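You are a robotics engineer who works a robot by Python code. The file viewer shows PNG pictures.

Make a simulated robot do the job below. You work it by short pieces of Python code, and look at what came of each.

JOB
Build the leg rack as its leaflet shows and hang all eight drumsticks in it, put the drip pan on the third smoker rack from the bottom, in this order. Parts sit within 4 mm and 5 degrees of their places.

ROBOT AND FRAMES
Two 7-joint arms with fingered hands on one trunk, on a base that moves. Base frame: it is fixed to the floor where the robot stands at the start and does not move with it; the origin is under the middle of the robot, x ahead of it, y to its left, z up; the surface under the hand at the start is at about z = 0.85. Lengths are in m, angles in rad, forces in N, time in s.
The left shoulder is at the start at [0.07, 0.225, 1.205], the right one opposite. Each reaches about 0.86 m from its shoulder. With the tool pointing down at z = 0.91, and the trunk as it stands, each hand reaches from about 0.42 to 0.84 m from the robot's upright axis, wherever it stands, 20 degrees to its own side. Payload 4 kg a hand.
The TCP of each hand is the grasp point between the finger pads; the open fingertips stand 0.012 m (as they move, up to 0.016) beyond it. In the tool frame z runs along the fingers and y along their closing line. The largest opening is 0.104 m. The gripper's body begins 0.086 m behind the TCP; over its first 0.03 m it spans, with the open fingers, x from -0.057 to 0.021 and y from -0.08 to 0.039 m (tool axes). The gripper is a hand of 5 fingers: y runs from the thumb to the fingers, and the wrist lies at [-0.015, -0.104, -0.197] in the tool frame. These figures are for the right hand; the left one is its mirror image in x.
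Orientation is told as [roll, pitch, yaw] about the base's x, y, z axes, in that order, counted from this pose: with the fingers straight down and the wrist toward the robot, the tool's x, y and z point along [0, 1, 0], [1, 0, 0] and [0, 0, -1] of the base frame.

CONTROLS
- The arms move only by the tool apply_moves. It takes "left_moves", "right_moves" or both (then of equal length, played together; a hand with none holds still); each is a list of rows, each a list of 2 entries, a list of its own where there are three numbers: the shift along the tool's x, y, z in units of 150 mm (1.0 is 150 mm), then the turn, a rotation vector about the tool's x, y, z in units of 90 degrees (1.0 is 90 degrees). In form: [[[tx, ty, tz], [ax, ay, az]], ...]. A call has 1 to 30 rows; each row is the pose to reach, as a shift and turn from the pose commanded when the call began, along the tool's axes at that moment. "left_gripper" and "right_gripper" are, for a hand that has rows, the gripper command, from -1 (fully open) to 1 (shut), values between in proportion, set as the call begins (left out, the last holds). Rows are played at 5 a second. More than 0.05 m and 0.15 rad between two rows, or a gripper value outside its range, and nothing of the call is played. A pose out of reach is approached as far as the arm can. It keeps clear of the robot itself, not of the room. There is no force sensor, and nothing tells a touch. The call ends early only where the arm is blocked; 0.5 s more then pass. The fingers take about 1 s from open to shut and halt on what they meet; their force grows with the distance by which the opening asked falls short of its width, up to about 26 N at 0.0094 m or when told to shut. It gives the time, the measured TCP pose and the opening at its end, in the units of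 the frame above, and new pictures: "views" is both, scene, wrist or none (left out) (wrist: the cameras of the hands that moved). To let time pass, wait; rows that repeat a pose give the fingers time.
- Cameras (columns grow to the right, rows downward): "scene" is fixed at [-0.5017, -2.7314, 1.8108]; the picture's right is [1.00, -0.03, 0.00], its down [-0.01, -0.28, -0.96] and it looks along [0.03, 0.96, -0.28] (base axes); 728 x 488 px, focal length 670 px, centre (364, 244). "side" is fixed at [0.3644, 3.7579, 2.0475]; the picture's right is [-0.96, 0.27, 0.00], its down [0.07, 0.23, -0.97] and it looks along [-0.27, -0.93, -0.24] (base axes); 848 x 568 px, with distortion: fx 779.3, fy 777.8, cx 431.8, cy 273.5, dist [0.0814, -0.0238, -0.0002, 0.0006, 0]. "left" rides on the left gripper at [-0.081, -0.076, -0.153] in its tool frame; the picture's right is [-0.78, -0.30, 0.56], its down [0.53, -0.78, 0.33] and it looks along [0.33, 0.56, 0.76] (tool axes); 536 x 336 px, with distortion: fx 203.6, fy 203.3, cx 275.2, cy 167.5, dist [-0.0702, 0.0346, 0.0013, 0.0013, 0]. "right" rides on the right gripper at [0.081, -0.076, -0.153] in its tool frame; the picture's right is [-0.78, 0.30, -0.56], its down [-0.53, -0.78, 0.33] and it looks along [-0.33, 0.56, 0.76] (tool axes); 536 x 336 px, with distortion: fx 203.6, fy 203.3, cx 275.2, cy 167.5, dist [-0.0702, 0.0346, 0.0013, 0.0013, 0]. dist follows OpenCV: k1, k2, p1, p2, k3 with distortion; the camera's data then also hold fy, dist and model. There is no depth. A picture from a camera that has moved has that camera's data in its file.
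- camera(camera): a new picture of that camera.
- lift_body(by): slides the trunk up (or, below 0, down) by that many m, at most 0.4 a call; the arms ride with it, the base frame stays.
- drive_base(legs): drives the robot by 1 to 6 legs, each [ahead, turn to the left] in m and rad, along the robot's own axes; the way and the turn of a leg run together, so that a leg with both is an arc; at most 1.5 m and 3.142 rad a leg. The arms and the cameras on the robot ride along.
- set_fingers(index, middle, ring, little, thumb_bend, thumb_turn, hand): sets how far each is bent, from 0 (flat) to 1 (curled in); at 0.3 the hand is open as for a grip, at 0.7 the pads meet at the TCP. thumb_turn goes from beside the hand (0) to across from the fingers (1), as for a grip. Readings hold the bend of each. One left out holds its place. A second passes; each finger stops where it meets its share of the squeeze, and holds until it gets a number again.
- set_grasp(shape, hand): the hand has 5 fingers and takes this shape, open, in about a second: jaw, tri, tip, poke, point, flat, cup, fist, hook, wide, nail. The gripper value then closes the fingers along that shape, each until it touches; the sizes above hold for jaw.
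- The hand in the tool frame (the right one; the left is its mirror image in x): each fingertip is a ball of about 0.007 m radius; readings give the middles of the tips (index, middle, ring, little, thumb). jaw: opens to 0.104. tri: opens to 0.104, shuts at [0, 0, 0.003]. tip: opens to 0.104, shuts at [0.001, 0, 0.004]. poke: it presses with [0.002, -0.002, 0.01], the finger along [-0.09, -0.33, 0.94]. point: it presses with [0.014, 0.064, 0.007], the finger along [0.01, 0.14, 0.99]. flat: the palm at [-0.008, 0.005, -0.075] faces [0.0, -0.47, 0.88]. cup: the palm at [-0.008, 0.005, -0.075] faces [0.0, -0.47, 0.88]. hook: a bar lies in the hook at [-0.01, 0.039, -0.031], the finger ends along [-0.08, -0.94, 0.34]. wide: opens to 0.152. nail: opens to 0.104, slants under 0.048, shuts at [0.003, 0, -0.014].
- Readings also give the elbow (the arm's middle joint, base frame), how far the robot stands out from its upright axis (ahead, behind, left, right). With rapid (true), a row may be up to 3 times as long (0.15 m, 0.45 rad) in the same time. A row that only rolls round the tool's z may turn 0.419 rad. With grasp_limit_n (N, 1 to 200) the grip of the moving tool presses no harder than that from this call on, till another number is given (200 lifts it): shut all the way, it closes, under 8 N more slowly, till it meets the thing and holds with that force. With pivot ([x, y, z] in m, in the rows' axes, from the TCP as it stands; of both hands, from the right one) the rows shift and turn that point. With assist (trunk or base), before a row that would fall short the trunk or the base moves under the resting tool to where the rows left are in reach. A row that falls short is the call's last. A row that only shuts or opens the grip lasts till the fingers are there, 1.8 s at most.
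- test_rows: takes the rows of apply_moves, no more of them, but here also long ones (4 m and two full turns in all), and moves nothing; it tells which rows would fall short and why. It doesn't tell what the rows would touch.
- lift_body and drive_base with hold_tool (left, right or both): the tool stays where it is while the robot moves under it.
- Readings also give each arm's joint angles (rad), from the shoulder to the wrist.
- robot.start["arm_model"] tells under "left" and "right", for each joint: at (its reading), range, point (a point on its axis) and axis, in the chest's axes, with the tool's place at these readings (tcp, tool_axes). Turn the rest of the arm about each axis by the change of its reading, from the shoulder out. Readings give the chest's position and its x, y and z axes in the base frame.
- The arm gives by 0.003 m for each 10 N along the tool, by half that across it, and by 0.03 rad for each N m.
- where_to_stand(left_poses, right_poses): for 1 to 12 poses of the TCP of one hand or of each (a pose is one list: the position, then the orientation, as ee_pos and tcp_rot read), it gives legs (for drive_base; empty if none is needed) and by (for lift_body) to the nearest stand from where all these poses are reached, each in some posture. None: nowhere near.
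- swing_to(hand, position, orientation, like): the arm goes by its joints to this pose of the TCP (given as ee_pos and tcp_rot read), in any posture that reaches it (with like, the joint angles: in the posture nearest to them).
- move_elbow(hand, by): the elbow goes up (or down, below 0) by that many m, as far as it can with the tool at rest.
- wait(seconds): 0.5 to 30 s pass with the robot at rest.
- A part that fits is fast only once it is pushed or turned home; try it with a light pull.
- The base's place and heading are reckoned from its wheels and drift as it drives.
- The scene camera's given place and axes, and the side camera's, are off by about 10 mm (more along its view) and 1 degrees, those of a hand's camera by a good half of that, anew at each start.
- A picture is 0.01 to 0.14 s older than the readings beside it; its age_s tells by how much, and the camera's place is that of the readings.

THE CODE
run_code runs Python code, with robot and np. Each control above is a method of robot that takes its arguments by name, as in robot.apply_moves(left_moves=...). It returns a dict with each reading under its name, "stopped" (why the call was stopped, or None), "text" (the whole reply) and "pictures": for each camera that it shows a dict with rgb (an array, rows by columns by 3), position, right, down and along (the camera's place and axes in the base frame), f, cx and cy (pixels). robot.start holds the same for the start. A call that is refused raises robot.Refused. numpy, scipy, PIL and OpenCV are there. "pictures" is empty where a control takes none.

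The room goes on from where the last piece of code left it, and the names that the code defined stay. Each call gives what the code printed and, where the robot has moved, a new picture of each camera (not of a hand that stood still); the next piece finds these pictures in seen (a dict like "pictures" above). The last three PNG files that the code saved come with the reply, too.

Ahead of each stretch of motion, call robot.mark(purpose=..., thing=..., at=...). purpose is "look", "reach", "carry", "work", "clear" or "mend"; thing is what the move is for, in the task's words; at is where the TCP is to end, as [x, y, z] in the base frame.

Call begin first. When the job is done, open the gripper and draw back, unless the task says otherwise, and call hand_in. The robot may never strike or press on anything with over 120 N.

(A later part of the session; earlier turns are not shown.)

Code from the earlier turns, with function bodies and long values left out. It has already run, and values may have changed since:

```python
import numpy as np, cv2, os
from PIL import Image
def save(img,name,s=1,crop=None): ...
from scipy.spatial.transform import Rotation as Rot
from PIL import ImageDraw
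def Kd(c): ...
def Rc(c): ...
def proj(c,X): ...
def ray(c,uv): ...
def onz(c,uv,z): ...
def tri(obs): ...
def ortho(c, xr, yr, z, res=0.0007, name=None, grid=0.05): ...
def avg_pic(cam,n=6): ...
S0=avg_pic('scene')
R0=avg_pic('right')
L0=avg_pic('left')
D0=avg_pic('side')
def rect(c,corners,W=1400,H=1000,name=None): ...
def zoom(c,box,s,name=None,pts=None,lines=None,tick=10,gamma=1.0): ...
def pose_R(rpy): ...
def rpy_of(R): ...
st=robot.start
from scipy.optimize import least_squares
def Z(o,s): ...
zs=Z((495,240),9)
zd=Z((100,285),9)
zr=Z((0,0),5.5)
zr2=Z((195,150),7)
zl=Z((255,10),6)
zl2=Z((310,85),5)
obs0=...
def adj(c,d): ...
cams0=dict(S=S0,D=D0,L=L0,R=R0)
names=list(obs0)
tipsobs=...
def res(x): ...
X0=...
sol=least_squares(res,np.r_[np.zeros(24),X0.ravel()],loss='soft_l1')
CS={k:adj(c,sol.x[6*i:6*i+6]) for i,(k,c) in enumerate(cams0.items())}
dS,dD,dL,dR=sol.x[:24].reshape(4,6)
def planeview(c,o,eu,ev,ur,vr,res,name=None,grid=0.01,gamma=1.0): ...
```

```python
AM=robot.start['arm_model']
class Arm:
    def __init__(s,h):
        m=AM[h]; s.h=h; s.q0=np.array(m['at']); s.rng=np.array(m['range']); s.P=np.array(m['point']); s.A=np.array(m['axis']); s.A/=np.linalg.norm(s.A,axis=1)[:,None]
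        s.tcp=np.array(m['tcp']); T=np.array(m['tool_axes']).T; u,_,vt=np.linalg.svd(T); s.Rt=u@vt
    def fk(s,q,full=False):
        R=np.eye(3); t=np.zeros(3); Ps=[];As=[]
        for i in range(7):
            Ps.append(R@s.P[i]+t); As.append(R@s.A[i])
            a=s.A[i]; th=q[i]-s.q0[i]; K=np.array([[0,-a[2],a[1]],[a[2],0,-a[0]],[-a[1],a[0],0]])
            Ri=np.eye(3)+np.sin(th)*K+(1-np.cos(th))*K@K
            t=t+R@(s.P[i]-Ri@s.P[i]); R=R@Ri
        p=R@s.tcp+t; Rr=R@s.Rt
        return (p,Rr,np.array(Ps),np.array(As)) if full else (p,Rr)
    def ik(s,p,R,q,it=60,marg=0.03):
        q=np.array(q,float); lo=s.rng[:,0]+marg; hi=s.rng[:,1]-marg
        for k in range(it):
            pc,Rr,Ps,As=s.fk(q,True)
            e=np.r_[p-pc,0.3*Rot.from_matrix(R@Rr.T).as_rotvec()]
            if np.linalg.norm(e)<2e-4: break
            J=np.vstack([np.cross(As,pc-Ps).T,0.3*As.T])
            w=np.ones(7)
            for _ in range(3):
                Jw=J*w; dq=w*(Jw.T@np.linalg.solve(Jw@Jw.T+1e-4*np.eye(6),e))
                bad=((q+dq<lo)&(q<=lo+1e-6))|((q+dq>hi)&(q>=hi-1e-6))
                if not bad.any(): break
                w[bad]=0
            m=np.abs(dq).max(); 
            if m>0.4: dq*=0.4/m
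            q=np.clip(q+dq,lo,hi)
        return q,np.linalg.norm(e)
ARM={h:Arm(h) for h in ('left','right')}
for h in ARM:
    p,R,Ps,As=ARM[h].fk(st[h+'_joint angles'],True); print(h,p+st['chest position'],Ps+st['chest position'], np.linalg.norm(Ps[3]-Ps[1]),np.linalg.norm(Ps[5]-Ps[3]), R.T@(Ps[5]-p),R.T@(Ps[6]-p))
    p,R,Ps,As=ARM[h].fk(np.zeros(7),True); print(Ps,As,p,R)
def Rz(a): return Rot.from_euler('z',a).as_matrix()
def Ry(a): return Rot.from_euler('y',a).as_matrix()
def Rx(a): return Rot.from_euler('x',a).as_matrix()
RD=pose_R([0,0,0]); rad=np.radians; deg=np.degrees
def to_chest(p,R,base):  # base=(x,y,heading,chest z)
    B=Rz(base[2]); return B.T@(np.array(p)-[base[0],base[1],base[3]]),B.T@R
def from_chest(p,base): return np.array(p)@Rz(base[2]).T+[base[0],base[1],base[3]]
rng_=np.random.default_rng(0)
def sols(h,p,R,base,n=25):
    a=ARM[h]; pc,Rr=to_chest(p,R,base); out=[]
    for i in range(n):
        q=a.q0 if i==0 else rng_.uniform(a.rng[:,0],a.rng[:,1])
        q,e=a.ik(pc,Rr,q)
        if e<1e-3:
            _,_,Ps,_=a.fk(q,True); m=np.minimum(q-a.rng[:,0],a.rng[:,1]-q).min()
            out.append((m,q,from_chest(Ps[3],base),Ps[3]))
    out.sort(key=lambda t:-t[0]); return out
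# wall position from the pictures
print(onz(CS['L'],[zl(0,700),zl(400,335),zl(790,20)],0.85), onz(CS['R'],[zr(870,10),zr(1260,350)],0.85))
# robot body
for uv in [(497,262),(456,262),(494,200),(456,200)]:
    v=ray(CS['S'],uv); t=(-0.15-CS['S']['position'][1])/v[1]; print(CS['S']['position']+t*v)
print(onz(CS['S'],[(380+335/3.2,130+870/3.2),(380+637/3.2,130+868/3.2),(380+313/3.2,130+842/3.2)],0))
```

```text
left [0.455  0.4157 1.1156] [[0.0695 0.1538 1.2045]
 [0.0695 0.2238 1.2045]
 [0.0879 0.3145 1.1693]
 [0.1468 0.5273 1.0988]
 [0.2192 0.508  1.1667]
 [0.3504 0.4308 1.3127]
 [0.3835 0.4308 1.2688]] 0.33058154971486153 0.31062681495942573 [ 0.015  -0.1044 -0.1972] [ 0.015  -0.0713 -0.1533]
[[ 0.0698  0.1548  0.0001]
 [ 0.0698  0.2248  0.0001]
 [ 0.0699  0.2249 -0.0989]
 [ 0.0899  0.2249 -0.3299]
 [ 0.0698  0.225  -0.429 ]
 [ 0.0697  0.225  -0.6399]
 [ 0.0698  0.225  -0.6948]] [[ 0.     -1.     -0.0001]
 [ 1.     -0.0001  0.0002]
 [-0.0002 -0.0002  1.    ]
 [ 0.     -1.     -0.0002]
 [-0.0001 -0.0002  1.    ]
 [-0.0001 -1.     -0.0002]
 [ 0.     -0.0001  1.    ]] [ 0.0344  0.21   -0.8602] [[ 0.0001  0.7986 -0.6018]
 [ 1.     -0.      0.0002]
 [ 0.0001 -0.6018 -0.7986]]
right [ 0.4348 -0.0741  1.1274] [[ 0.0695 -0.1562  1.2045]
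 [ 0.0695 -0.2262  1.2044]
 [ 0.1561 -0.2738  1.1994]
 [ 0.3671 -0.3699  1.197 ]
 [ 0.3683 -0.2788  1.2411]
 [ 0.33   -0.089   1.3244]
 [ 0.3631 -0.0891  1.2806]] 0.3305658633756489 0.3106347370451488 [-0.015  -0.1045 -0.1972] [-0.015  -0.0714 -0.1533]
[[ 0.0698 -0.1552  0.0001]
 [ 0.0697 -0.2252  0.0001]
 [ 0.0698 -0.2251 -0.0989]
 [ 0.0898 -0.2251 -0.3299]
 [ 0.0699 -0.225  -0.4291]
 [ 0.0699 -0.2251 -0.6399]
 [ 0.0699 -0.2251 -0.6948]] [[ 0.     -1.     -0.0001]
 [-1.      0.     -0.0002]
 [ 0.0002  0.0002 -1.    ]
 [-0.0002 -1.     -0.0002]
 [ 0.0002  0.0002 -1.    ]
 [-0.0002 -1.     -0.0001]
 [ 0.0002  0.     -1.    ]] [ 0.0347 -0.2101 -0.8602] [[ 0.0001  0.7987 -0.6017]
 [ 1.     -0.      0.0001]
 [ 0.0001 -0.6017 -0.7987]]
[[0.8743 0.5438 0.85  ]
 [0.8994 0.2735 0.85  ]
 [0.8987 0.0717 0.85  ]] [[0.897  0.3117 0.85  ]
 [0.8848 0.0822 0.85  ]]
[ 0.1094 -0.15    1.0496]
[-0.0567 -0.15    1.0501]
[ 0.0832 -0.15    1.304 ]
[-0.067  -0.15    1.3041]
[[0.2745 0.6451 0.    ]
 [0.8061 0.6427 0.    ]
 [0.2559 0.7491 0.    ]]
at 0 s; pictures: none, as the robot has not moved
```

```python
phi=rad(5.5); pc=np.array([0.718,0.303,0.85]); ex=Rz(phi)@[1,0,0]; ey=Rz(phi)@[0,1,0]
def W(yaw,pitch=0,roll=0):  # tool down, yawed, then tilted about world axes; pitch>0: fingers point forward
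    return Ry(-rad(pitch))@Rx(rad(roll))@Rz(rad(yaw))@RD
poses={
'upN pick':('right',[0.343,-0.183,0.965],W(2.5)),
'upF pick':('right',[0.405,-0.181,0.965],W(2.5)),
'sockR':('right',pc-0.148*ey+[0,0,0.14],W(95.5)),
'sockL':('right',pc+0.148*ey+[0,0,0.14],W(95.5)),
'sockL tilt':('right',pc+0.148*ey+[0,0,0.14],W(95.5,25)),
'sockL lefth':('left',pc+0.148*ey+[0,0,0.14],W(-84.5)),
'plate pick':('right',[0.568,-0.241,0.874],W(2.5)),
'plate put':('right',pc+[0,0,0.15],W(5.5)),
'farslot1':('right',pc+0.065*ex+0.095*ey+[0,0,0.14],W(20)),
'farslot4':('right',pc+0.065*ex-0.095*ey+[0,0,0.14],W(20)),
'pickF1 L':('left',[0.52,0.395,0.88],W(-88)),
'pickF4 L':('left',[0.53,0.18,0.88],W(-88)),
'pickN1 L':('left',[0.32,0.387,0.88],W(92,-30)),
'pickN4 L':('left',[0.33,0.175,0.88],W(92,-30)),
'putN1 L':('left',pc-0.028*ex+0.095*ey+[0,0,0.06],W(95,60)),
'putN4 L':('left',pc-0.028*ex-0.095*ey+[0,0,0.06],W(95,60)),
'pickN1 R':('right',[0.32,0.387,0.88],W(-88,-30)),
'pickN4 R':('right',[0.33,0.175,0.88],W(-88,-30)),
'putN1 R':('right',pc-0.028*ex+0.095*ey+[0,0,0.06],W(-85,60)),
'putN4 R':('right',pc-0.028*ex-0.095*ey+[0,0,0.06],W(-85,60)),
'handleR':('right',pc-0.184*ey+[0,0,0.062],Rz(phi)@W(-90,0,45)),
'handleL':('left',pc+0.184*ey+[0,0,0.062],Rz(phi)@W(90,0,-45)),
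}
import time
t=time.time()
for base in [(0.15,0.30,rad(5),1.2044),(0.15,0.30,rad(5),1.36)]:
    print(base)
    for n,(h,p,R) in poses.items():
        s=sols(h,p,R,base,14)
        s=[x for x in s if x[3][1]*(1 if h=='left' else -1)>0.18]
        print(' ',n,len(s), (round(s[0][0],2),s[0][1].round(2),s[0][2].round(2)) if s else None)
print(time.time()-t)
```

```text
(0.15, 0.3, np.float64(0.08726646259971647), 1.2044)
  upN pick 8 (np.float64(0.17), array([-0.67,  0.3 ,  1.54,  2.34, -1.74,  1.77,  2.65]), array([ 0.06, -0.05,  0.96]))
  upF pick 8 (np.float64(0.19), array([-0.91,  0.5 ,  1.35,  2.32,  1.39, -1.42, -0.27]), array([ 0.04, -0.11,  1.03]))
  sockR 6 (np.float64(0.56), array([ 1.22,  0.75, -1.05,  1.38,  1.82, -1.45, -1.02]), array([ 0.5 , -0.11,  1.13]))
  sockL 3 (np.float64(0.52), array([ 1.72,  0.12, -1.89,  1.16,  2.29, -0.86, -0.81]), array([0.57, 0.09, 1.25]))
  sockL tilt 5 (np.float64(0.65), array([ 1.43,  0.25, -1.47,  1.56,  1.23, -0.94, -0.37]), array([0.57, 0.05, 1.16]))
  sockL lefth 6 (np.float64(0.75), array([ 1.49,  0.65, -1.5 ,  1.43, -1.15,  1.14,  2.25]), array([0.46, 0.74, 1.18]))
  plate pick 10 (np.float64(0.69), array([ 0.48,  1.88, -1.22,  1.79,  1.9 , -0.18, -0.2 ]), array([ 0.24, -0.24,  1.28]))
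  plate put 6 (np.float64(0.69), array([ 1.73,  0.46, -1.78,  1.82, -2.12,  1.29, -1.66]), array([ 0.55, -0.02,  1.25]))
  farslot1 7 (np.float64(0.6), array([ 1.56,  0.2 , -1.61,  1.38, -2.12,  1.16, -2.09]), array([0.57, 0.06, 1.2 ]))
  farslot4 4 (np.float64(0.75), array([ 1.26,  0.65, -1.18,  1.63,  0.94, -1.26,  0.67]), array([ 0.52, -0.08,  1.13]))
  pickF1 L 4 (np.float64(0.42), array([ 1.33,  0.82, -1.73,  2.09,  1.53, -0.76, -0.45]), array([0.41, 0.78, 1.15]))
  pickF4 L 6 (np.float64(0.57), array([ 1.2 ,  0.17, -1.58,  1.76,  1.23, -0.92, -0.04]), array([0.5 , 0.59, 1.09]))
  pickN1 L 3 (np.float64(0.35), array([ 1.48,  0.02, -2.02,  2.09, -1.18,  1.66,  0.25]), array([0.53, 0.55, 1.17]))
  pickN4 L 0 None
  putN1 L 4 (np.float64(0.29), array([ 0.26, -0.09, -0.82,  1.76, -0.99, -1.72,  2.46]), array([0.3 , 0.49, 0.89]))
  putN4 L 0 None
  pickN1 R 0 None
  pickN4 R 1 (np.float64(0.04), array([ 1.13,  0.42, -1.76,  2.3 ,  1.74, -1.97, -2.77]), array([ 0.53, -0.01,  1.07]))
  putN1 R 0 None
  putN4 R 8 (np.float64(0.12), array([ 0.37,  0.19, -0.92,  1.84, -0.85, -1.89,  2.5 ]), array([0.37, 0.05, 0.9 ]))
  handleR 4 (np.float64(0.71), array([ 1.6 ,  0.85, -1.86,  1.5 , -1.41,  1.23, -0.97]), array([ 0.49, -0.13,  1.21]))
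  handleL 4 (np.float64(0.59), array([ 1.33,  0.7 , -1.46,  1.55,  1.48, -1.42,  2.41]), array([0.44, 0.75, 1.14]))
(0.15, 0.3, np.float64(0.08726646259971647), 1.36)
  upN pick 13 (np.float64(0.39), array([ 2.1 ,  1.04,  2.14,  2.13,  1.91,  1.21, -0.08]), array([ 0.4 , -0.2 ,  1.43]))
  upF pick 13 (np.float64(0.4), array([ 1.08,  2.08, -2.13,  2.11, -0.6 , -0.12,  1.94]), array([ 0.13, -0.22,  1.42]))
  sockR 7 (np.float64(0.83), array([ 1.07,  0.71, -1.25,  1.22,  1.84, -1.17, -1.27]), array([ 0.49, -0.1 ,  1.24]))
  sockL 2 (np.float64(0.48), array([ 1.18,  0.08, -1.44,  0.98,  1.67, -0.96, -0.86]), array([0.55, 0.1 , 1.24]))
  sockL tilt 6 (np.float64(0.59), array([ 1.34,  0.19, -1.82,  1.4 ,  1.11, -0.56, -0.28]), array([0.56, 0.07, 1.28]))
  sockL lefth 4 (np.float64(0.65), array([ 0.83,  0.43, -0.81,  1.28, -1.76,  1.35,  2.08]), array([0.42, 0.68, 1.16]))
  plate pick 10 (np.float64(1.04), array([-0.04,  1.5 , -0.88,  1.47,  0.27,  0.02,  1.29]), array([ 0.28, -0.24,  1.32]))
  plate put 8 (np.float64(0.67), array([ 1.08,  0.44, -1.45,  1.69,  0.5 , -1.33,  1.31]), array([ 0.52, -0.02,  1.22]))
  farslot1 6 (np.float64(0.55), array([ 1.14,  0.15, -1.45,  1.23,  0.63, -1.06,  0.98]), array([0.54, 0.08, 1.23]))
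  farslot4 6 (np.float64(1.02), array([ 1.07,  0.62, -1.35,  1.49,  0.75, -0.94,  0.75]), array([ 0.5 , -0.07,  1.23]))
  pickF1 L 4 (np.float64(0.74), array([ 0.51,  0.65, -1.11,  1.77,  1.21, -0.97, -0.82]), array([0.33, 0.73, 1.13]))
  pickF4 L 3 (np.float64(0.45), array([ 0.51,  0.05, -1.13,  1.45,  0.83, -1.08, -0.6 ]), array([0.37, 0.54, 1.08]))
  pickN1 L 2 (np.float64(0.17), array([ 0.95,  0.11, -2.  ,  1.74, -1.7 ,  1.84,  0.08]), array([0.46, 0.57, 1.16]))
  pickN4 L 0 None
  putN1 L 0 None
  putN4 L 0 None
  pickN1 R 0 None
  pickN4 R 1 (np.float64(0.13), array([ 0.85,  0.41, -1.89,  1.93, -1.85,  1.87,  0.07]), array([ 0.48, -0.01,  1.15]))
  putN1 R 0 None
  putN4 R 5 (np.float64(0.18), array([ 1.19,  0.05, -2.38,  1.39, -2.59,  1.8 ,  0.73]), array([0.54, 0.11, 1.22]))
  handleR 5 (np.float64(0.64), array([ 0.81,  0.67, -1.01,  1.25,  1.14, -1.36,  2.  ]), array([ 0.46, -0.09,  1.18]))
  handleL 6 (np.float64(0.84), array([ 1.08,  0.58, -1.51,  1.3 , -1.81,  1.17, -0.84]), array([0.44, 0.72, 1.23]))
23.041309595108032
at 0 s; pictures: none, as the robot has not moved
```

```python
def Rput(h,az,dip):  # index up, fingers point into the near slots; az turns them toward the other side
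    s=1 if h=='left' else -1
    return Rz(phi-s*rad(az))@W(90*s,90-dip)
def best(h,p,R,base,n=10,zmin=0.98):
    s=[x for x in sols(h,p,R,base,n) if x[3][1]*(1 if h=='left' else -1)>0.2 and x[2][2]>zmin]
    return (round(float(s[0][0]),2),s[0][1].round(2),s[0][2].round(2)) if s else None
for base in [(0.10,0.25,rad(5),1.25),(0.10,0.25,rad(5),1.36)]:
    print(base)
    for az in (15,28):
      for dip in (32,):
        for h,y in (('left',0.0945),('left',0.0315),('right',-0.0315),('right',-0.0945)):
            for off in (0.028,0.075):
                print(az,dip,h,y,off,best(h,pc-off*ex+y*ey+[0,0,0.06],Rput(h,az,dip),base))
```

```text
(0.1, 0.25, np.float64(0.08726646259971647), 1.25)
15 32 left 0.0945 0.028 (0.13, array([ 0.65,  0.35, -1.24,  1.71,  2.73,  1.67, -0.36]), array([0.34, 0.59, 1.  ]))
15 32 left 0.0945 0.075 (0.04, array([ 1.63, -0.  , -2.52,  1.85,  0.66, -1.65, -2.34]), array([0.48, 0.5 , 1.25]))
15 32 left 0.0315 0.028 (0.28, array([ 1.47, -0.  , -2.27,  1.57, -2.59,  1.67,  0.5 ]), array([0.48, 0.49, 1.2 ]))
15 32 left 0.0315 0.075 (0.16, array([ 1.36,  0.06, -2.17,  1.71, -2.71,  1.85,  0.48]), array([0.47, 0.51, 1.17]))
15 32 right -0.0315 0.028 (0.12, array([ 0.71,  0.19, -1.31,  1.58,  2.74,  1.71, -0.33]), array([0.41, 0.01, 1.01]))
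15 32 right -0.0315 0.075 (0.08, array([ 0.76,  0.24, -1.47,  1.72, -0.34, -1.87,  2.92]), array([ 0.42, -0.01,  1.02]))
15 32 right -0.0945 0.028 (0.14, array([ 0.75,  0.39, -1.35,  1.71, -0.32, -1.68,  2.86]), array([ 0.41, -0.06,  1.02]))
15 32 right -0.0945 0.075 (0.1, array([ 0.71,  0.43, -1.42,  1.86, -0.35, -1.8 ,  2.9 ]), array([ 0.4 , -0.07,  1.02]))
28 32 left 0.0945 0.028 (0.06, array([ 1.61,  0.18, -2.5 ,  1.8 , -2.8 ,  1.46,  0.6 ]), array([0.47, 0.55, 1.25]))
28 32 left 0.0945 0.075 (0.06, array([ 1.25,  0.46, -2.06,  1.94, -0.  , -1.67, -2.95]), array([0.42, 0.64, 1.14]))
28 32 left 0.0315 0.028 (0.03, array([ 1.27,  0.26, -2.02,  1.7 ,  0.12, -1.6 , -2.97]), array([0.45, 0.57, 1.15]))
28 32 left 0.0315 0.075 None
28 32 right -0.0315 0.028 (0.24, array([ 0.74,  0.34, -1.36,  1.71, -0.35, -1.51,  2.76]), array([ 0.41, -0.04,  1.02]))
28 32 right -0.0315 0.075 (0.21, array([ 0.7 ,  0.38, -1.43,  1.84, -0.38, -1.63,  2.8 ]), array([ 0.4 , -0.05,  1.01]))
28 32 right -0.0945 0.028 (0.26, array([ 0.68,  0.51, -1.29,  1.81, -0.34, -1.43,  2.74]), array([ 0.39, -0.1 ,  1.02]))
28 32 right -0.0945 0.075 (0.22, array([ 0.65,  0.56, -1.35,  1.95, -0.39, -1.53,  2.78]), array([ 0.38, -0.11,  1.02]))
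(0.1, 0.25, np.float64(0.08726646259971647), 1.36)
15 32 left 0.0945 0.028 (0.17, array([ 1.02,  0.23, -2.  ,  1.38,  0.02, -1.58, -2.84]), array([0.42, 0.56, 1.18]))
15 32 left 0.0945 0.075 (0.37, array([ 0.07,  0.06, -0.69,  1.52, -1.02, -1.19,  2.63]), array([0.19, 0.49, 1.03]))
15 32 left 0.0315 0.028 (0.34, array([ 0.52,  0.08, -1.22,  1.23,  2.52,  1.46, -0.2 ]), array([0.32, 0.5 , 1.08]))
15 32 left 0.0315 0.075 (0.45, array([ 0.28,  0.05, -1.02,  1.38,  2.27,  1.43, -0.34]), array([0.25, 0.49, 1.05]))
15 32 right -0.0315 0.028 (0.15, array([ 0.66,  0.13, -1.45,  1.24,  2.71,  1.52, -0.08]), array([0.39, 0.03, 1.1 ]))
15 32 right -0.0315 0.075 (0.4, array([ 0.18, -0.  , -0.86,  1.39,  2.15,  1.31, -0.43]), array([0.26, 0.05, 1.04]))
15 32 right -0.0945 0.028 (0.07, array([ 0.71,  0.31, -1.53,  1.39,  2.79,  1.51, -0.01]), array([ 0.41, -0.03,  1.12]))
15 32 right -0.0945 0.075 (0.37, array([ 0.08,  0.08, -0.71,  1.53, -1.  , -1.18,  2.63]), array([0.23, 0.02, 1.03]))
28 32 left 0.0945 0.028 (0.07, array([ 0.99,  0.37, -1.97,  1.48, -0.17, -1.39, -2.93]), array([0.4 , 0.6 , 1.18]))
28 32 left 0.0945 0.075 (0.05, array([ 0.92,  0.42, -1.95,  1.61, -0.25, -1.51, -2.95]), array([0.38, 0.62, 1.17]))
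28 32 left 0.0315 0.028 (0.13, array([ 0.71,  0.25, -1.55,  1.36,  2.73,  1.36, -0.1 ]), array([0.36, 0.56, 1.11]))
28 32 left 0.0315 0.075 (0.53, array([ 0.27,  0.19, -1.04,  1.5 ,  2.34,  1.23, -0.42]), array([0.24, 0.53, 1.05]))
28 32 right -0.0315 0.028 (0.12, array([ 0.54,  0.24, -1.29,  1.38, -0.58, -1.26,  2.88]), array([ 0.37, -0.01,  1.08]))
28 32 right -0.0315 0.075 (0.44, array([ 0.06,  0.04, -0.71,  1.52, -0.99, -0.99,  2.51]), array([0.22, 0.04, 1.03]))
28 32 right -0.0945 0.028 (0.41, array([ 0.23,  0.24, -0.8 ,  1.48, -0.77, -0.99,  2.59]), array([ 0.28, -0.03,  1.05]))
28 32 right -0.0945 0.075 (0.17, array([ 1.05,  0.38, -2.12,  1.62, -0.15, -1.51, -2.83]), array([ 0.46, -0.05,  1.19]))
at 0 s; pictures: none, as the robot has not moved
```

```python
from scipy.spatial.transform import Slerp
cmd={}
def sync(r,hands=('left','right')):
    for h in hands: cmd[h]=(np.array(r[h+'_ee_pos'],float),pose_R(r[h+'_tcp_rot']))
sync(st)
cmd['left']=(np.array([0.4555,0.4160,1.1152]),RD.copy()); cmd['right']=(np.array([0.4344,-0.0732,1.1274]),RD.copy())
last=st; LOG=[]
def dense(start,wps,blend=0.0,M=400):
    pts=[start]+list(wps)
    Ps=np.array([np.array(p[0],float) for p in pts]); Rs=Rot.from_matrix([p[1] for p in pts])
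    d=np.array([max(np.linalg.norm(Ps[i+1]-Ps[i])/0.05,(Rs[i+1]*Rs[i].inv()).magnitude()/0.15,1e-4) for i in range(len(pts)-1)])
    s=np.r_[0,np.cumsum(d)]; u=np.linspace(0,s[-1],M)
    p=np.stack([np.interp(u,s,Ps[:,k]) for k in range(3)],1); R=Slerp(s,Rs)(u)
    if blend>0 and len(pts)>2:
        w=int(min(blend/s[-1]*M,M//3)); q=R.as_quat()
        for i in range(1,M):
            if q[i]@q[i-1]<0: q[i]=-q[i]
        def sm(a):
            b=a.copy()
            for i in range(M):
                k=min(w,i,M-1-i); b[i]=a[i-k:i+k+1].mean(0)
            return b
        p=sm(p); R=Rot.from_quat(sm(q))
    return p,R
def path(h,wps,v=0.8,n=None,blend=1.0,ease=(1.5,2.0),start=None):
    p,R=dense(start or cmd[h],wps,blend)
    d=np.maximum(np.linalg.norm(np.diff(p,axis=0),axis=1)/0.05,(R[1:]*R[:-1].inv()).magnitude()/0.15)+1e-9
    s=np.r_[0,np.cumsum(d)]
    def prof(n):
        t=np.arange(n)+0.5; w=np.minimum(1,np.minimum(t/ease[0],(n-t)/ease[1])); return np.cumsum(w)/w.sum(),w.max()/w.sum()
    if n is None:
        n=1
        while prof(n)[1]*s[-1]>v: n+=1
    u=np.clip(prof(n)[0]*s[-1],0,s[-1])
    pp=np.stack([np.interp(u,s,p[:,k]) for k in range(3)],1); RR=Slerp(s,R)(u).as_matrix()
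    return list(zip(pp,RR))
def to_rows(h,poses,start=None):
    p0,R0_=start or cmd[h]
    return [[list(map(float,R0_.T@(p-p0)/0.15)),list(map(float,Rot.from_matrix(R0_.T@R).as_rotvec()/(np.pi/2)))] for p,R in poses]
def grip_val(w,full=0.104): return float(np.clip(1-2*w/full,-1,1))
def brief(r,hands=('left','right')):
    print('t',r['time_s'],'stopped',r['stopped'],'chest',r['chest position'],'base',r['robot x, y, heading'])
    for h in hands:
        dp=np.array(r[h+'_ee_pos'])-cmd[h][0]; dr=Rot.from_matrix(pose_R(r[h+'_tcp_rot'])@cmd[h][1].T).as_rotvec()
        print(' ',h,'pos',r[h+'_ee_pos'],'err mm',(dp*1000).round(1),'deg',deg(dr).round(1),'w',r[h+'_gripper_width'],'q',r[h+'_joint angles'],'elb',r[h+'_elbow'])
def play(L=None,R=None,lg=None,rg=None,views=None,quiet=False,**kw):
    global last
    PP={h:list(x) for h,x in (('left',L),('right',R)) if x}
    n=max(len(x) for x in PP.values())
    for h in PP: PP[h]+= [PP[h][-1]]*(n-len(PP[h]))
    k=int(np.ceil(n/30)); cuts=np.linspace(0,n,k+1).round().astype(int)
    for a,b in zip(cuts[:-1],cuts[1:]):
        args=dict(kw)
        for h in PP: args[h+'_moves']=to_rows(h,PP[h][a:b])
        if a==0:
            if lg is not None: args['left_gripper']=lg
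            if rg is not None: args['right_gripper']=rg
        if views and b==n: args['views']=views
        r=robot.apply_moves(**args); last=r
        if r['stopped']:
            print('STOPPED',r['text']); sync(r,PP.keys()); return r
        for h in PP: cmd[h]=PP[h][b-1]
    if not quiet: brief(r,PP.keys())
    return r
def test(L=None,R=None):
    args={}
    PP={h:list(x) for h,x in (('left',L),('right',R)) if x}
    n=max(len(x) for x in PP.values())
    for h in PP:
        x=PP[h]+[PP[h][-1]]*(n-len(PP[h]))
        if n>30: x=[x[i] for i in np.linspace(0,n-1,30).round().astype(int)]
        args[h+'_moves']=to_rows(h,x)
    r=robot.test_rows(**args); return r['text']
def snap(h,n=3,tag=''):
    c=avg_pic(h,n); c['h']=h; c['tag']=tag
    if h in cmd:
        c['cmd']=cmd[h]; c['read']=(np.array(last[h+'_ee_pos']),pose_R(last[h+'_tcp_rot'])); c['q']=np.array(last[h+'_joint angles']); c['tips']=np.array(last[h+'_fingertips']); c['chest']=np.array(last['chest position']); c['chax']=np.array(last['chest axes'])
    LOG.append(c); return c
print(test(R=path('right',[([0.343,-0.176,1.04],W(2.5)),([0.343,-0.176,0.965],W(2.5))])))
for z in (1.30,1.36,1.42):
    print(z,best('right',[0.343,-0.176,0.965],W(2.5),(0,0,0,z)),best('right',[0.343,-0.176,1.04],W(2.5),(0,0,0,z)))
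```

```text
right hand would fall short: row 4, 5, 6, 7, 8 (row 4: joint 4 at its end (1 is at the shoulder); short by 0.033 m and 0.017 rad; the last pose is in reach with the trunk moved by 0.15 m; with assist the robot looks for a place from which the rows are in reach)
right fingertips at the last pose, as now bent (base frame): [[0.401, -0.167, 0.962], [0.403, -0.184, 0.961], [0.404, -0.201, 0.965], [0.402, -0.216, 0.984], [0.285, -0.178, 0.963]]
1.3 None None
1.36 (0.09, array([-0.11,  0.76, -0.65,  2.43,  0.  , -1.39,  0.92]), array([ 0.06, -0.44,  1.11])) None
1.42 (0.25, array([-0.29,  0.6 , -0.53,  2.26, -0.1 , -1.19,  0.77]), array([ 0.01, -0.4 ,  1.15])) (0.05, array([-0.25,  0.53, -0.42,  2.46, -0.01, -1.44,  0.63]), array([ 0.02, -0.39,  1.14]))
at 0 s; pictures: scene, side
```

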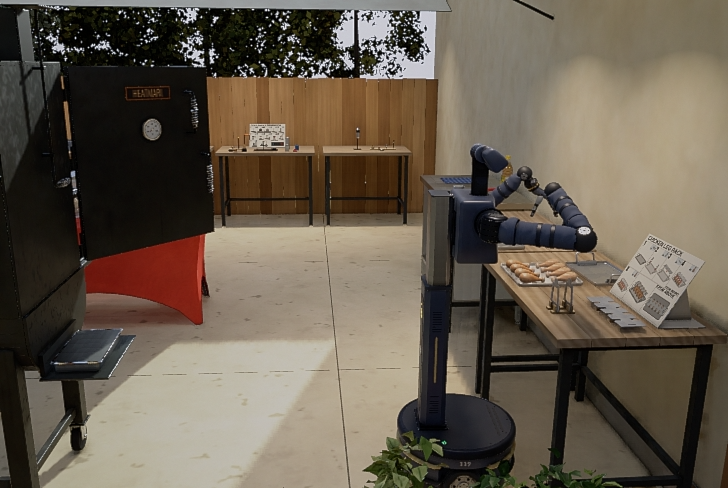

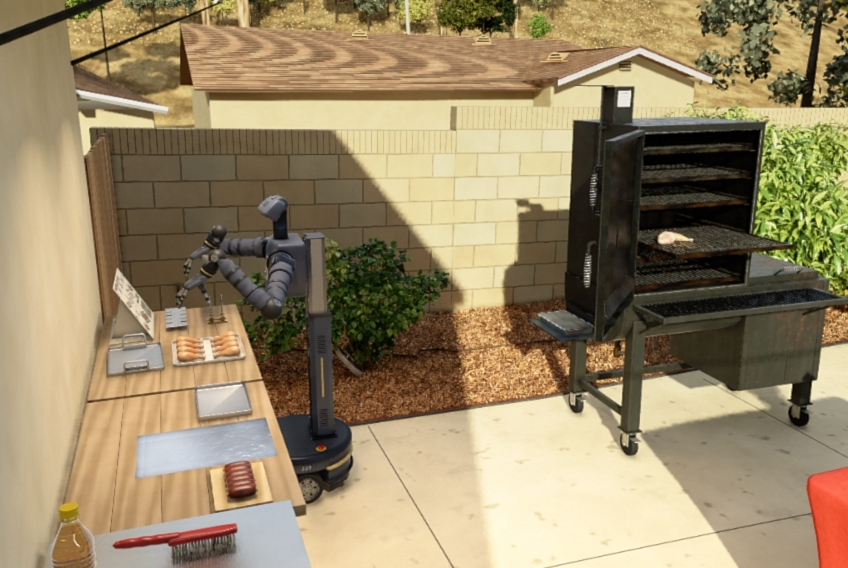

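```python
robot.mark(purpose='reach',thing='first upright of the leg rack',at=[0.343,-0.176,0.965])
for c,h in ((L0,'left'),(R0,'right')):
    c['h']=h;c['tag']='start';c['cmd']=cmd[h];c['read']=(np.array(st[h+'_ee_pos']),pose_R(st[h+'_tcp_rot']));c['q']=np.array(st[h+'_joint angles']);LOG.append(c)
r=robot.lift_body(by=0.14,hold_tool='both'); last=r; brief(r)
r=robot.drive_base(legs=[[0,1.122],[0.30,0],[0,-1.035]]); last=r; sync(r); brief(r)
print(r['text'])
```

```text
t 2.5 stopped None chest [0.0006, -0.0003, 1.3446] base [0.0007, 0.0022, 0.002]
  left pos [0.4575, 0.4172, 1.1147] err mm [ 2.   1.2 -0.5] deg [-0.2 -0.   0.1] w 0.1036 q [0.019, 0.929, 0.325, 2.108, 0.934, -1.52, 0.25] elb [0.0941, 0.4895, 1.1515]
  right pos [0.4347, -0.0724, 1.1258] err mm [ 0.3  0.8 -1.6] deg [0.1 0.  0. ] w 0.1036 q [1.251, 0.583, -1.326, 2.311, 0.75, -1.812, 1.518] elb [0.34, -0.3933, 1.258]
t 10.2 stopped None chest [0.1303, 0.2696, 1.3422] base [0.1272, 0.2723, 0.049]
  left pos [0.5642, 0.7099, 1.1138] err mm [0. 0. 0.] deg [0. 0. 0.] w 0.1037 q [0.021, 0.93, 0.326, 2.11, 0.934, -1.522, 0.251] elb [0.1995, 0.7697, 1.1524]
  right pos [0.5694, 0.2209, 1.1277] err mm [0. 0. 0.] deg [0. 0. 0.] w 0.1036 q [1.251, 0.586, -1.323, 2.311, 0.752, -1.813, 1.515] elb [0.4942, -0.1075, 1.2565]
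time_s: 10.2
left_ee_pos: [0.5642, 0.7099, 1.1138]
left_tcp_rot: [0.001, 0.0, 0.053]
left_gripper_width: 0.1037
left_shape: jaw
left_bend: [0.3, 0.3, 0.3, 0.3, 0.3, 0.97]
left_fingertips: [[-0.0059, 0.0582, 0.003], [0.01, 0.0587, 0.0037], [0.0274, 0.0603, 0.0005], [0.0428, 0.0576, -0.0186], [-0.0004, -0.059, 0.0018]]
left_joint angles: [0.021, 0.93, 0.326, 2.11, 0.934, -1.522, 0.251]
left_elbow: [0.1995, 0.7697, 1.1524]
right_ee_pos: [0.5694, 0.2209, 1.1277]
right_tcp_rot: [0.001, 0.001, 0.053]
right_gripper_width: 0.1036
right_shape: jaw
right_bend: [0.3, 0.3, 0.3, 0.3, 0.3, 0.97]
right_fingertips: [[0.0061, 0.0573, 0.0028], [-0.0109, 0.0586, 0.004], [-0.028, 0.0594, 0.0004], [-0.0424, 0.0568, -0.019], [-0.0003, -0.0593, 0.002]]
right_joint angles: [1.251, 0.586, -1.323, 2.311, 0.752, -1.813, 1.515]
right_elbow: [0.4942, -0.1075, 1.2565]
trunk travel left (down, up): [-0.838, 0.102]
robot x, y, heading: [0.1272, 0.2723, 0.049]
stands out: [0.532, 0.27, 0.569, 0.46]
chest position: [0.1303, 0.2696, 1.3422]
chest axes: [[0.9987, 0.0515, -0.0001], [-0.0515, 0.9987, -0.0006], [0.0, 0.0006, 1.0]]
at 10 s; pictures: scene, right, left, side
```

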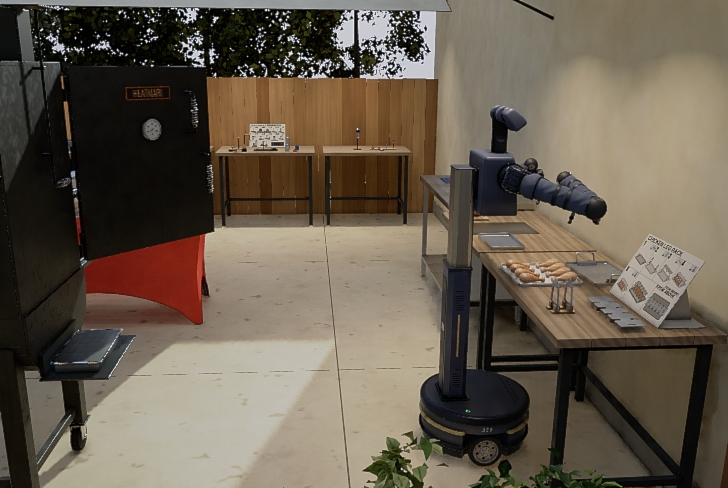

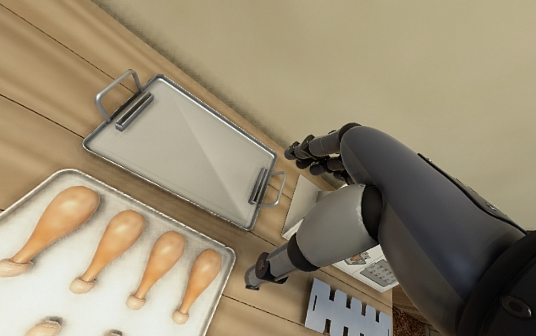

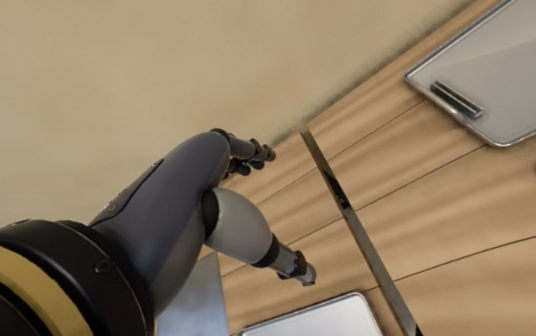

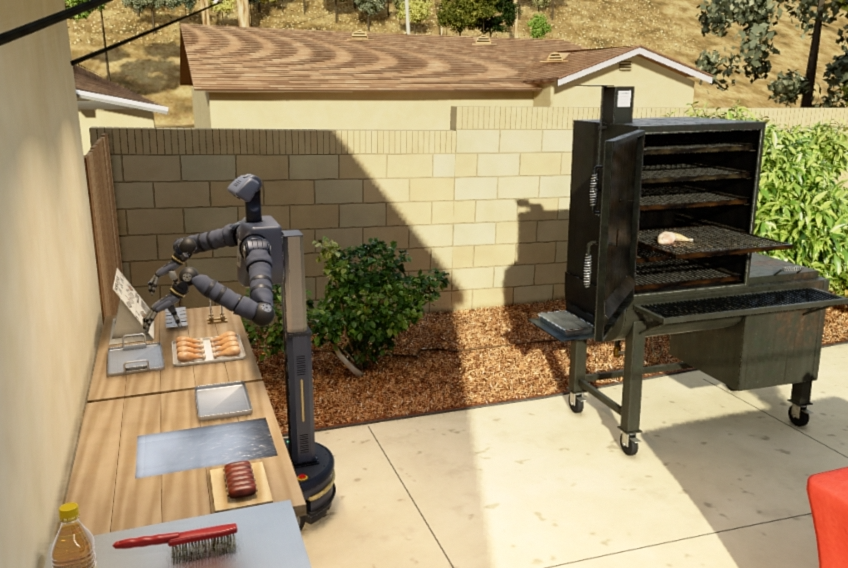

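```python
R1=snap('right',5,'stand'); L1=snap('left',5,'stand')
for c in (R1,L1): print(c['read'][1].T@(c['position']-c['read'][0]))
ortho(adj(R1,dR),(0.40,0.90),(0.05,0.55),0.866,0.0005,'a.png',0.05)
zoom(R1,(75,60,175,170),10,'b.png')
zoom(R1,(225,140,305,240),10,'c.png')
BASE=(0.1295,0.2705,0.051,1.343)
```

```text
[ 0.0815 -0.0763 -0.1523]
[-0.0805 -0.0772 -0.1547]
at 10 s; pictures: a.png, b.png, c.png
```

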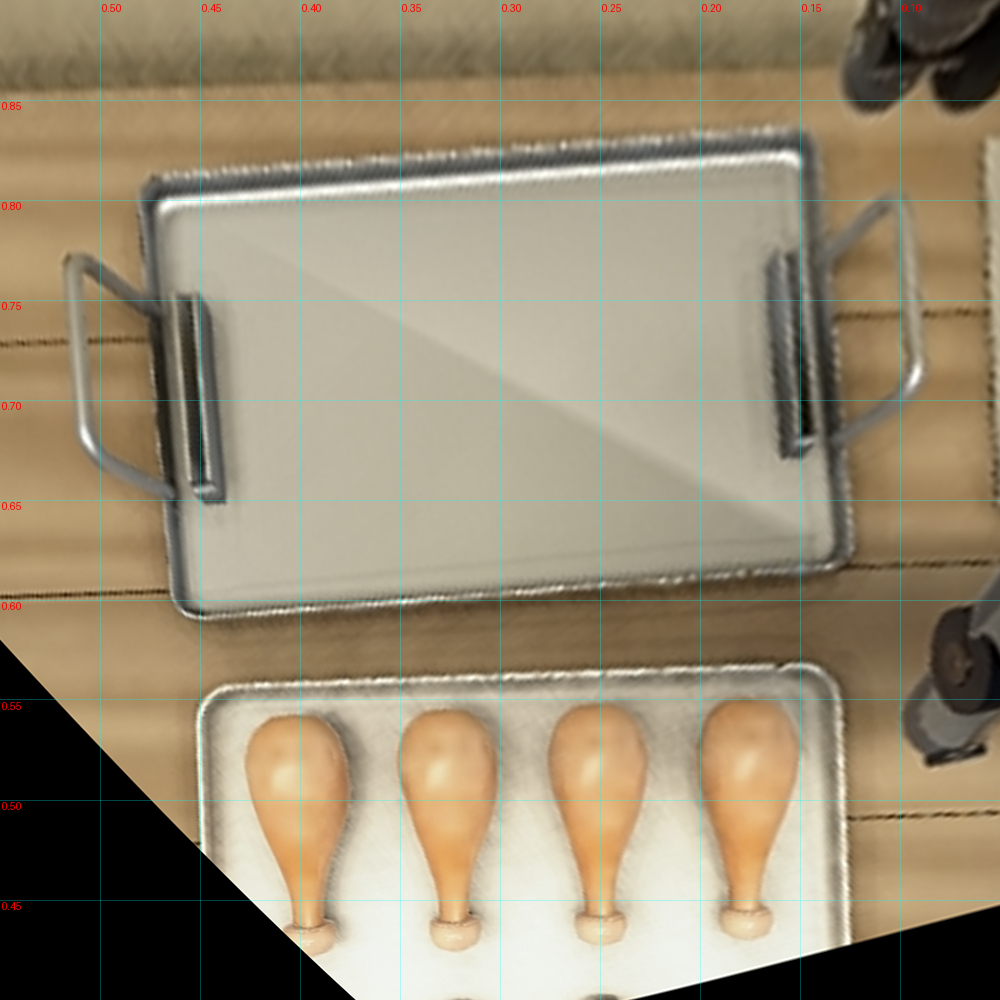

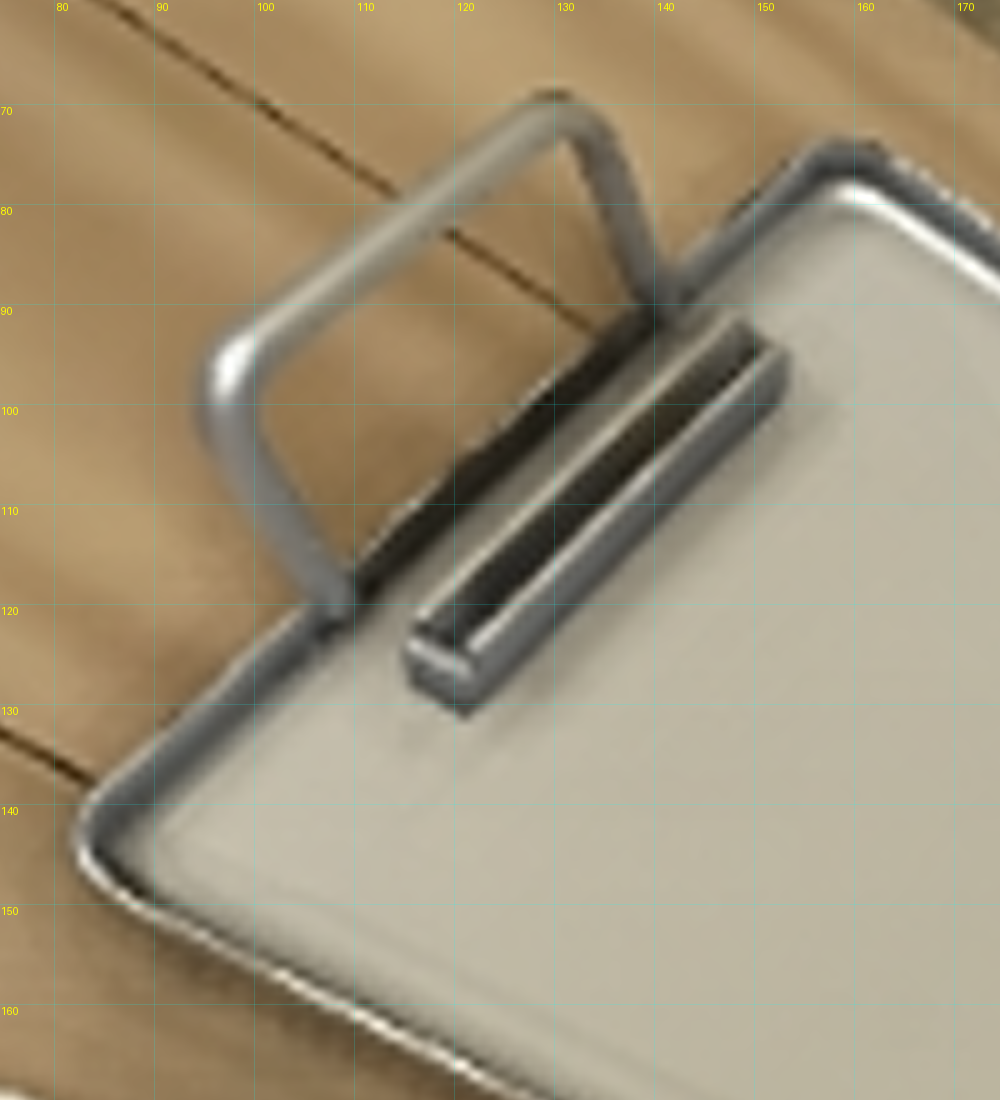

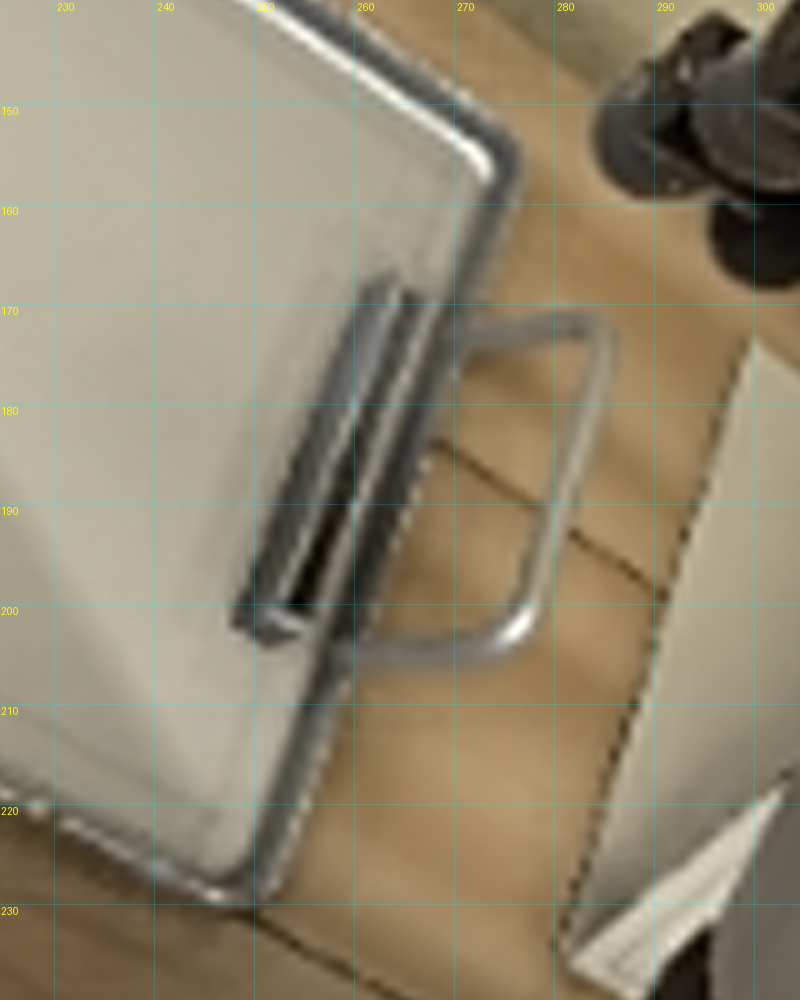

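```python
pth=path('right',[([0.47,-0.02,1.11],W(2.5)),([0.341,-0.176,1.055],W(2.5))])
t=test(R=pth); print(t)
if 'short' not in t:
    r=play(R=pth,rg=grip_val(0.04))
    R2=snap('right',5,'hover up1')
    zoom(R2,(150,120,400,336),5,'a.png')
```

```text
right hand would fall short: row 3, 4, 5, 6, 7, 8, 9, 10, 11, 12, 13, 14 (row 3: joint 4 at its end (1 is at the shoulder); short by 0.01 m and 0.0 rad; another posture of the arm reaches the last pose; with assist the robot looks for a place from which the rows are in reach)
right fingertips at the last pose, as now bent (base frame): [[0.398, -0.169, 1.051], [0.4, -0.186, 1.051], [0.401, -0.203, 1.055], [0.399, -0.218, 1.074], [0.282, -0.18, 1.052]]
at 10 s; pictures: scene, side
```

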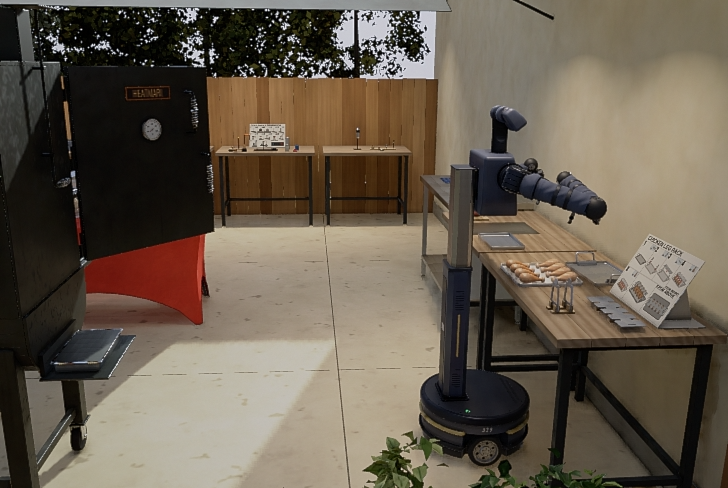

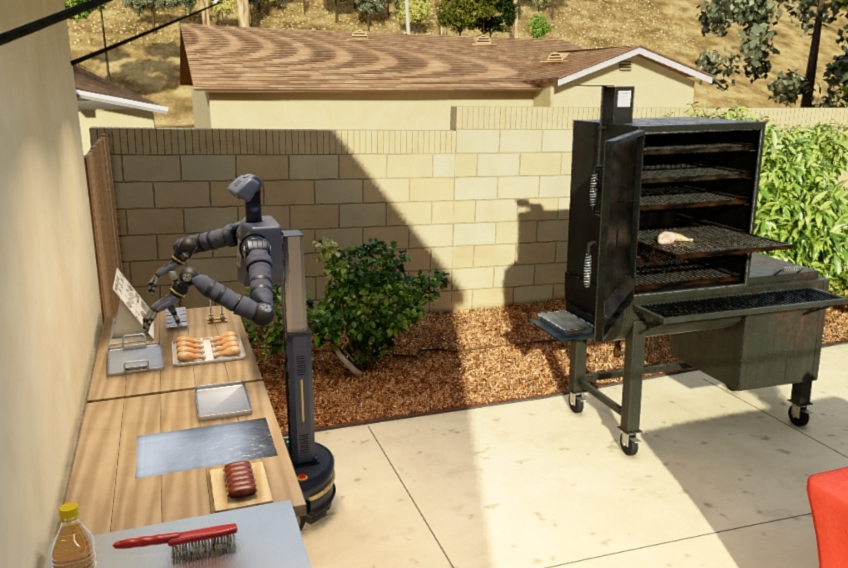

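```python
def wdist(h,pth,base=None):
    base=base or BASE
    sh=from_chest([0.07,0.225 if h=='left' else -0.225,0],base); wo=np.array([0.015 if h=='left' else -0.015,-0.1044,-0.1972])
    return np.array([np.linalg.norm(p+R@wo-sh) for p,R in pth])
pth=path('right',[([0.56,-0.03,1.09],W(2.5)),([0.46,-0.16,1.07],W(2.5)),([0.341,-0.176,1.055],W(2.5))],blend=1.5)
print(wdist('right',pth).round(3))
t=test(R=pth); print(t)
if 'short' not in t:
    r=play(R=pth,rg=grip_val(0.04))
    R2=snap('right',5,'hover up1')
    zoom(R2,(150,120,400,336),5,'a.png')
```

```text
[0.29  0.273 0.261 0.254 0.253 0.256 0.259 0.262 0.263 0.267 0.268 0.267 0.263 0.262 0.263]
every row is in reach
right fingertips at the last pose, as now bent (base frame): [[0.398, -0.169, 1.051], [0.4, -0.186, 1.051], [0.401, -0.203, 1.055], [0.399, -0.218, 1.074], [0.282, -0.18, 1.052]]
t 13.5 stopped None chest [0.1314, 0.2689, 1.3464] base [0.1272, 0.2723, 0.049]
  right pos [0.3402, -0.1755, 1.0544] err mm [-0.8  0.5 -0.6] deg [-0.1 -0.3  0. ] w 0.0405 q [0.871, 2.421, -1.854, 2.423, 0.731, -0.044, 0.634] elb [0.0413, -0.1912, 1.4936]
at 14 s; pictures: scene, right, side, a.png
```

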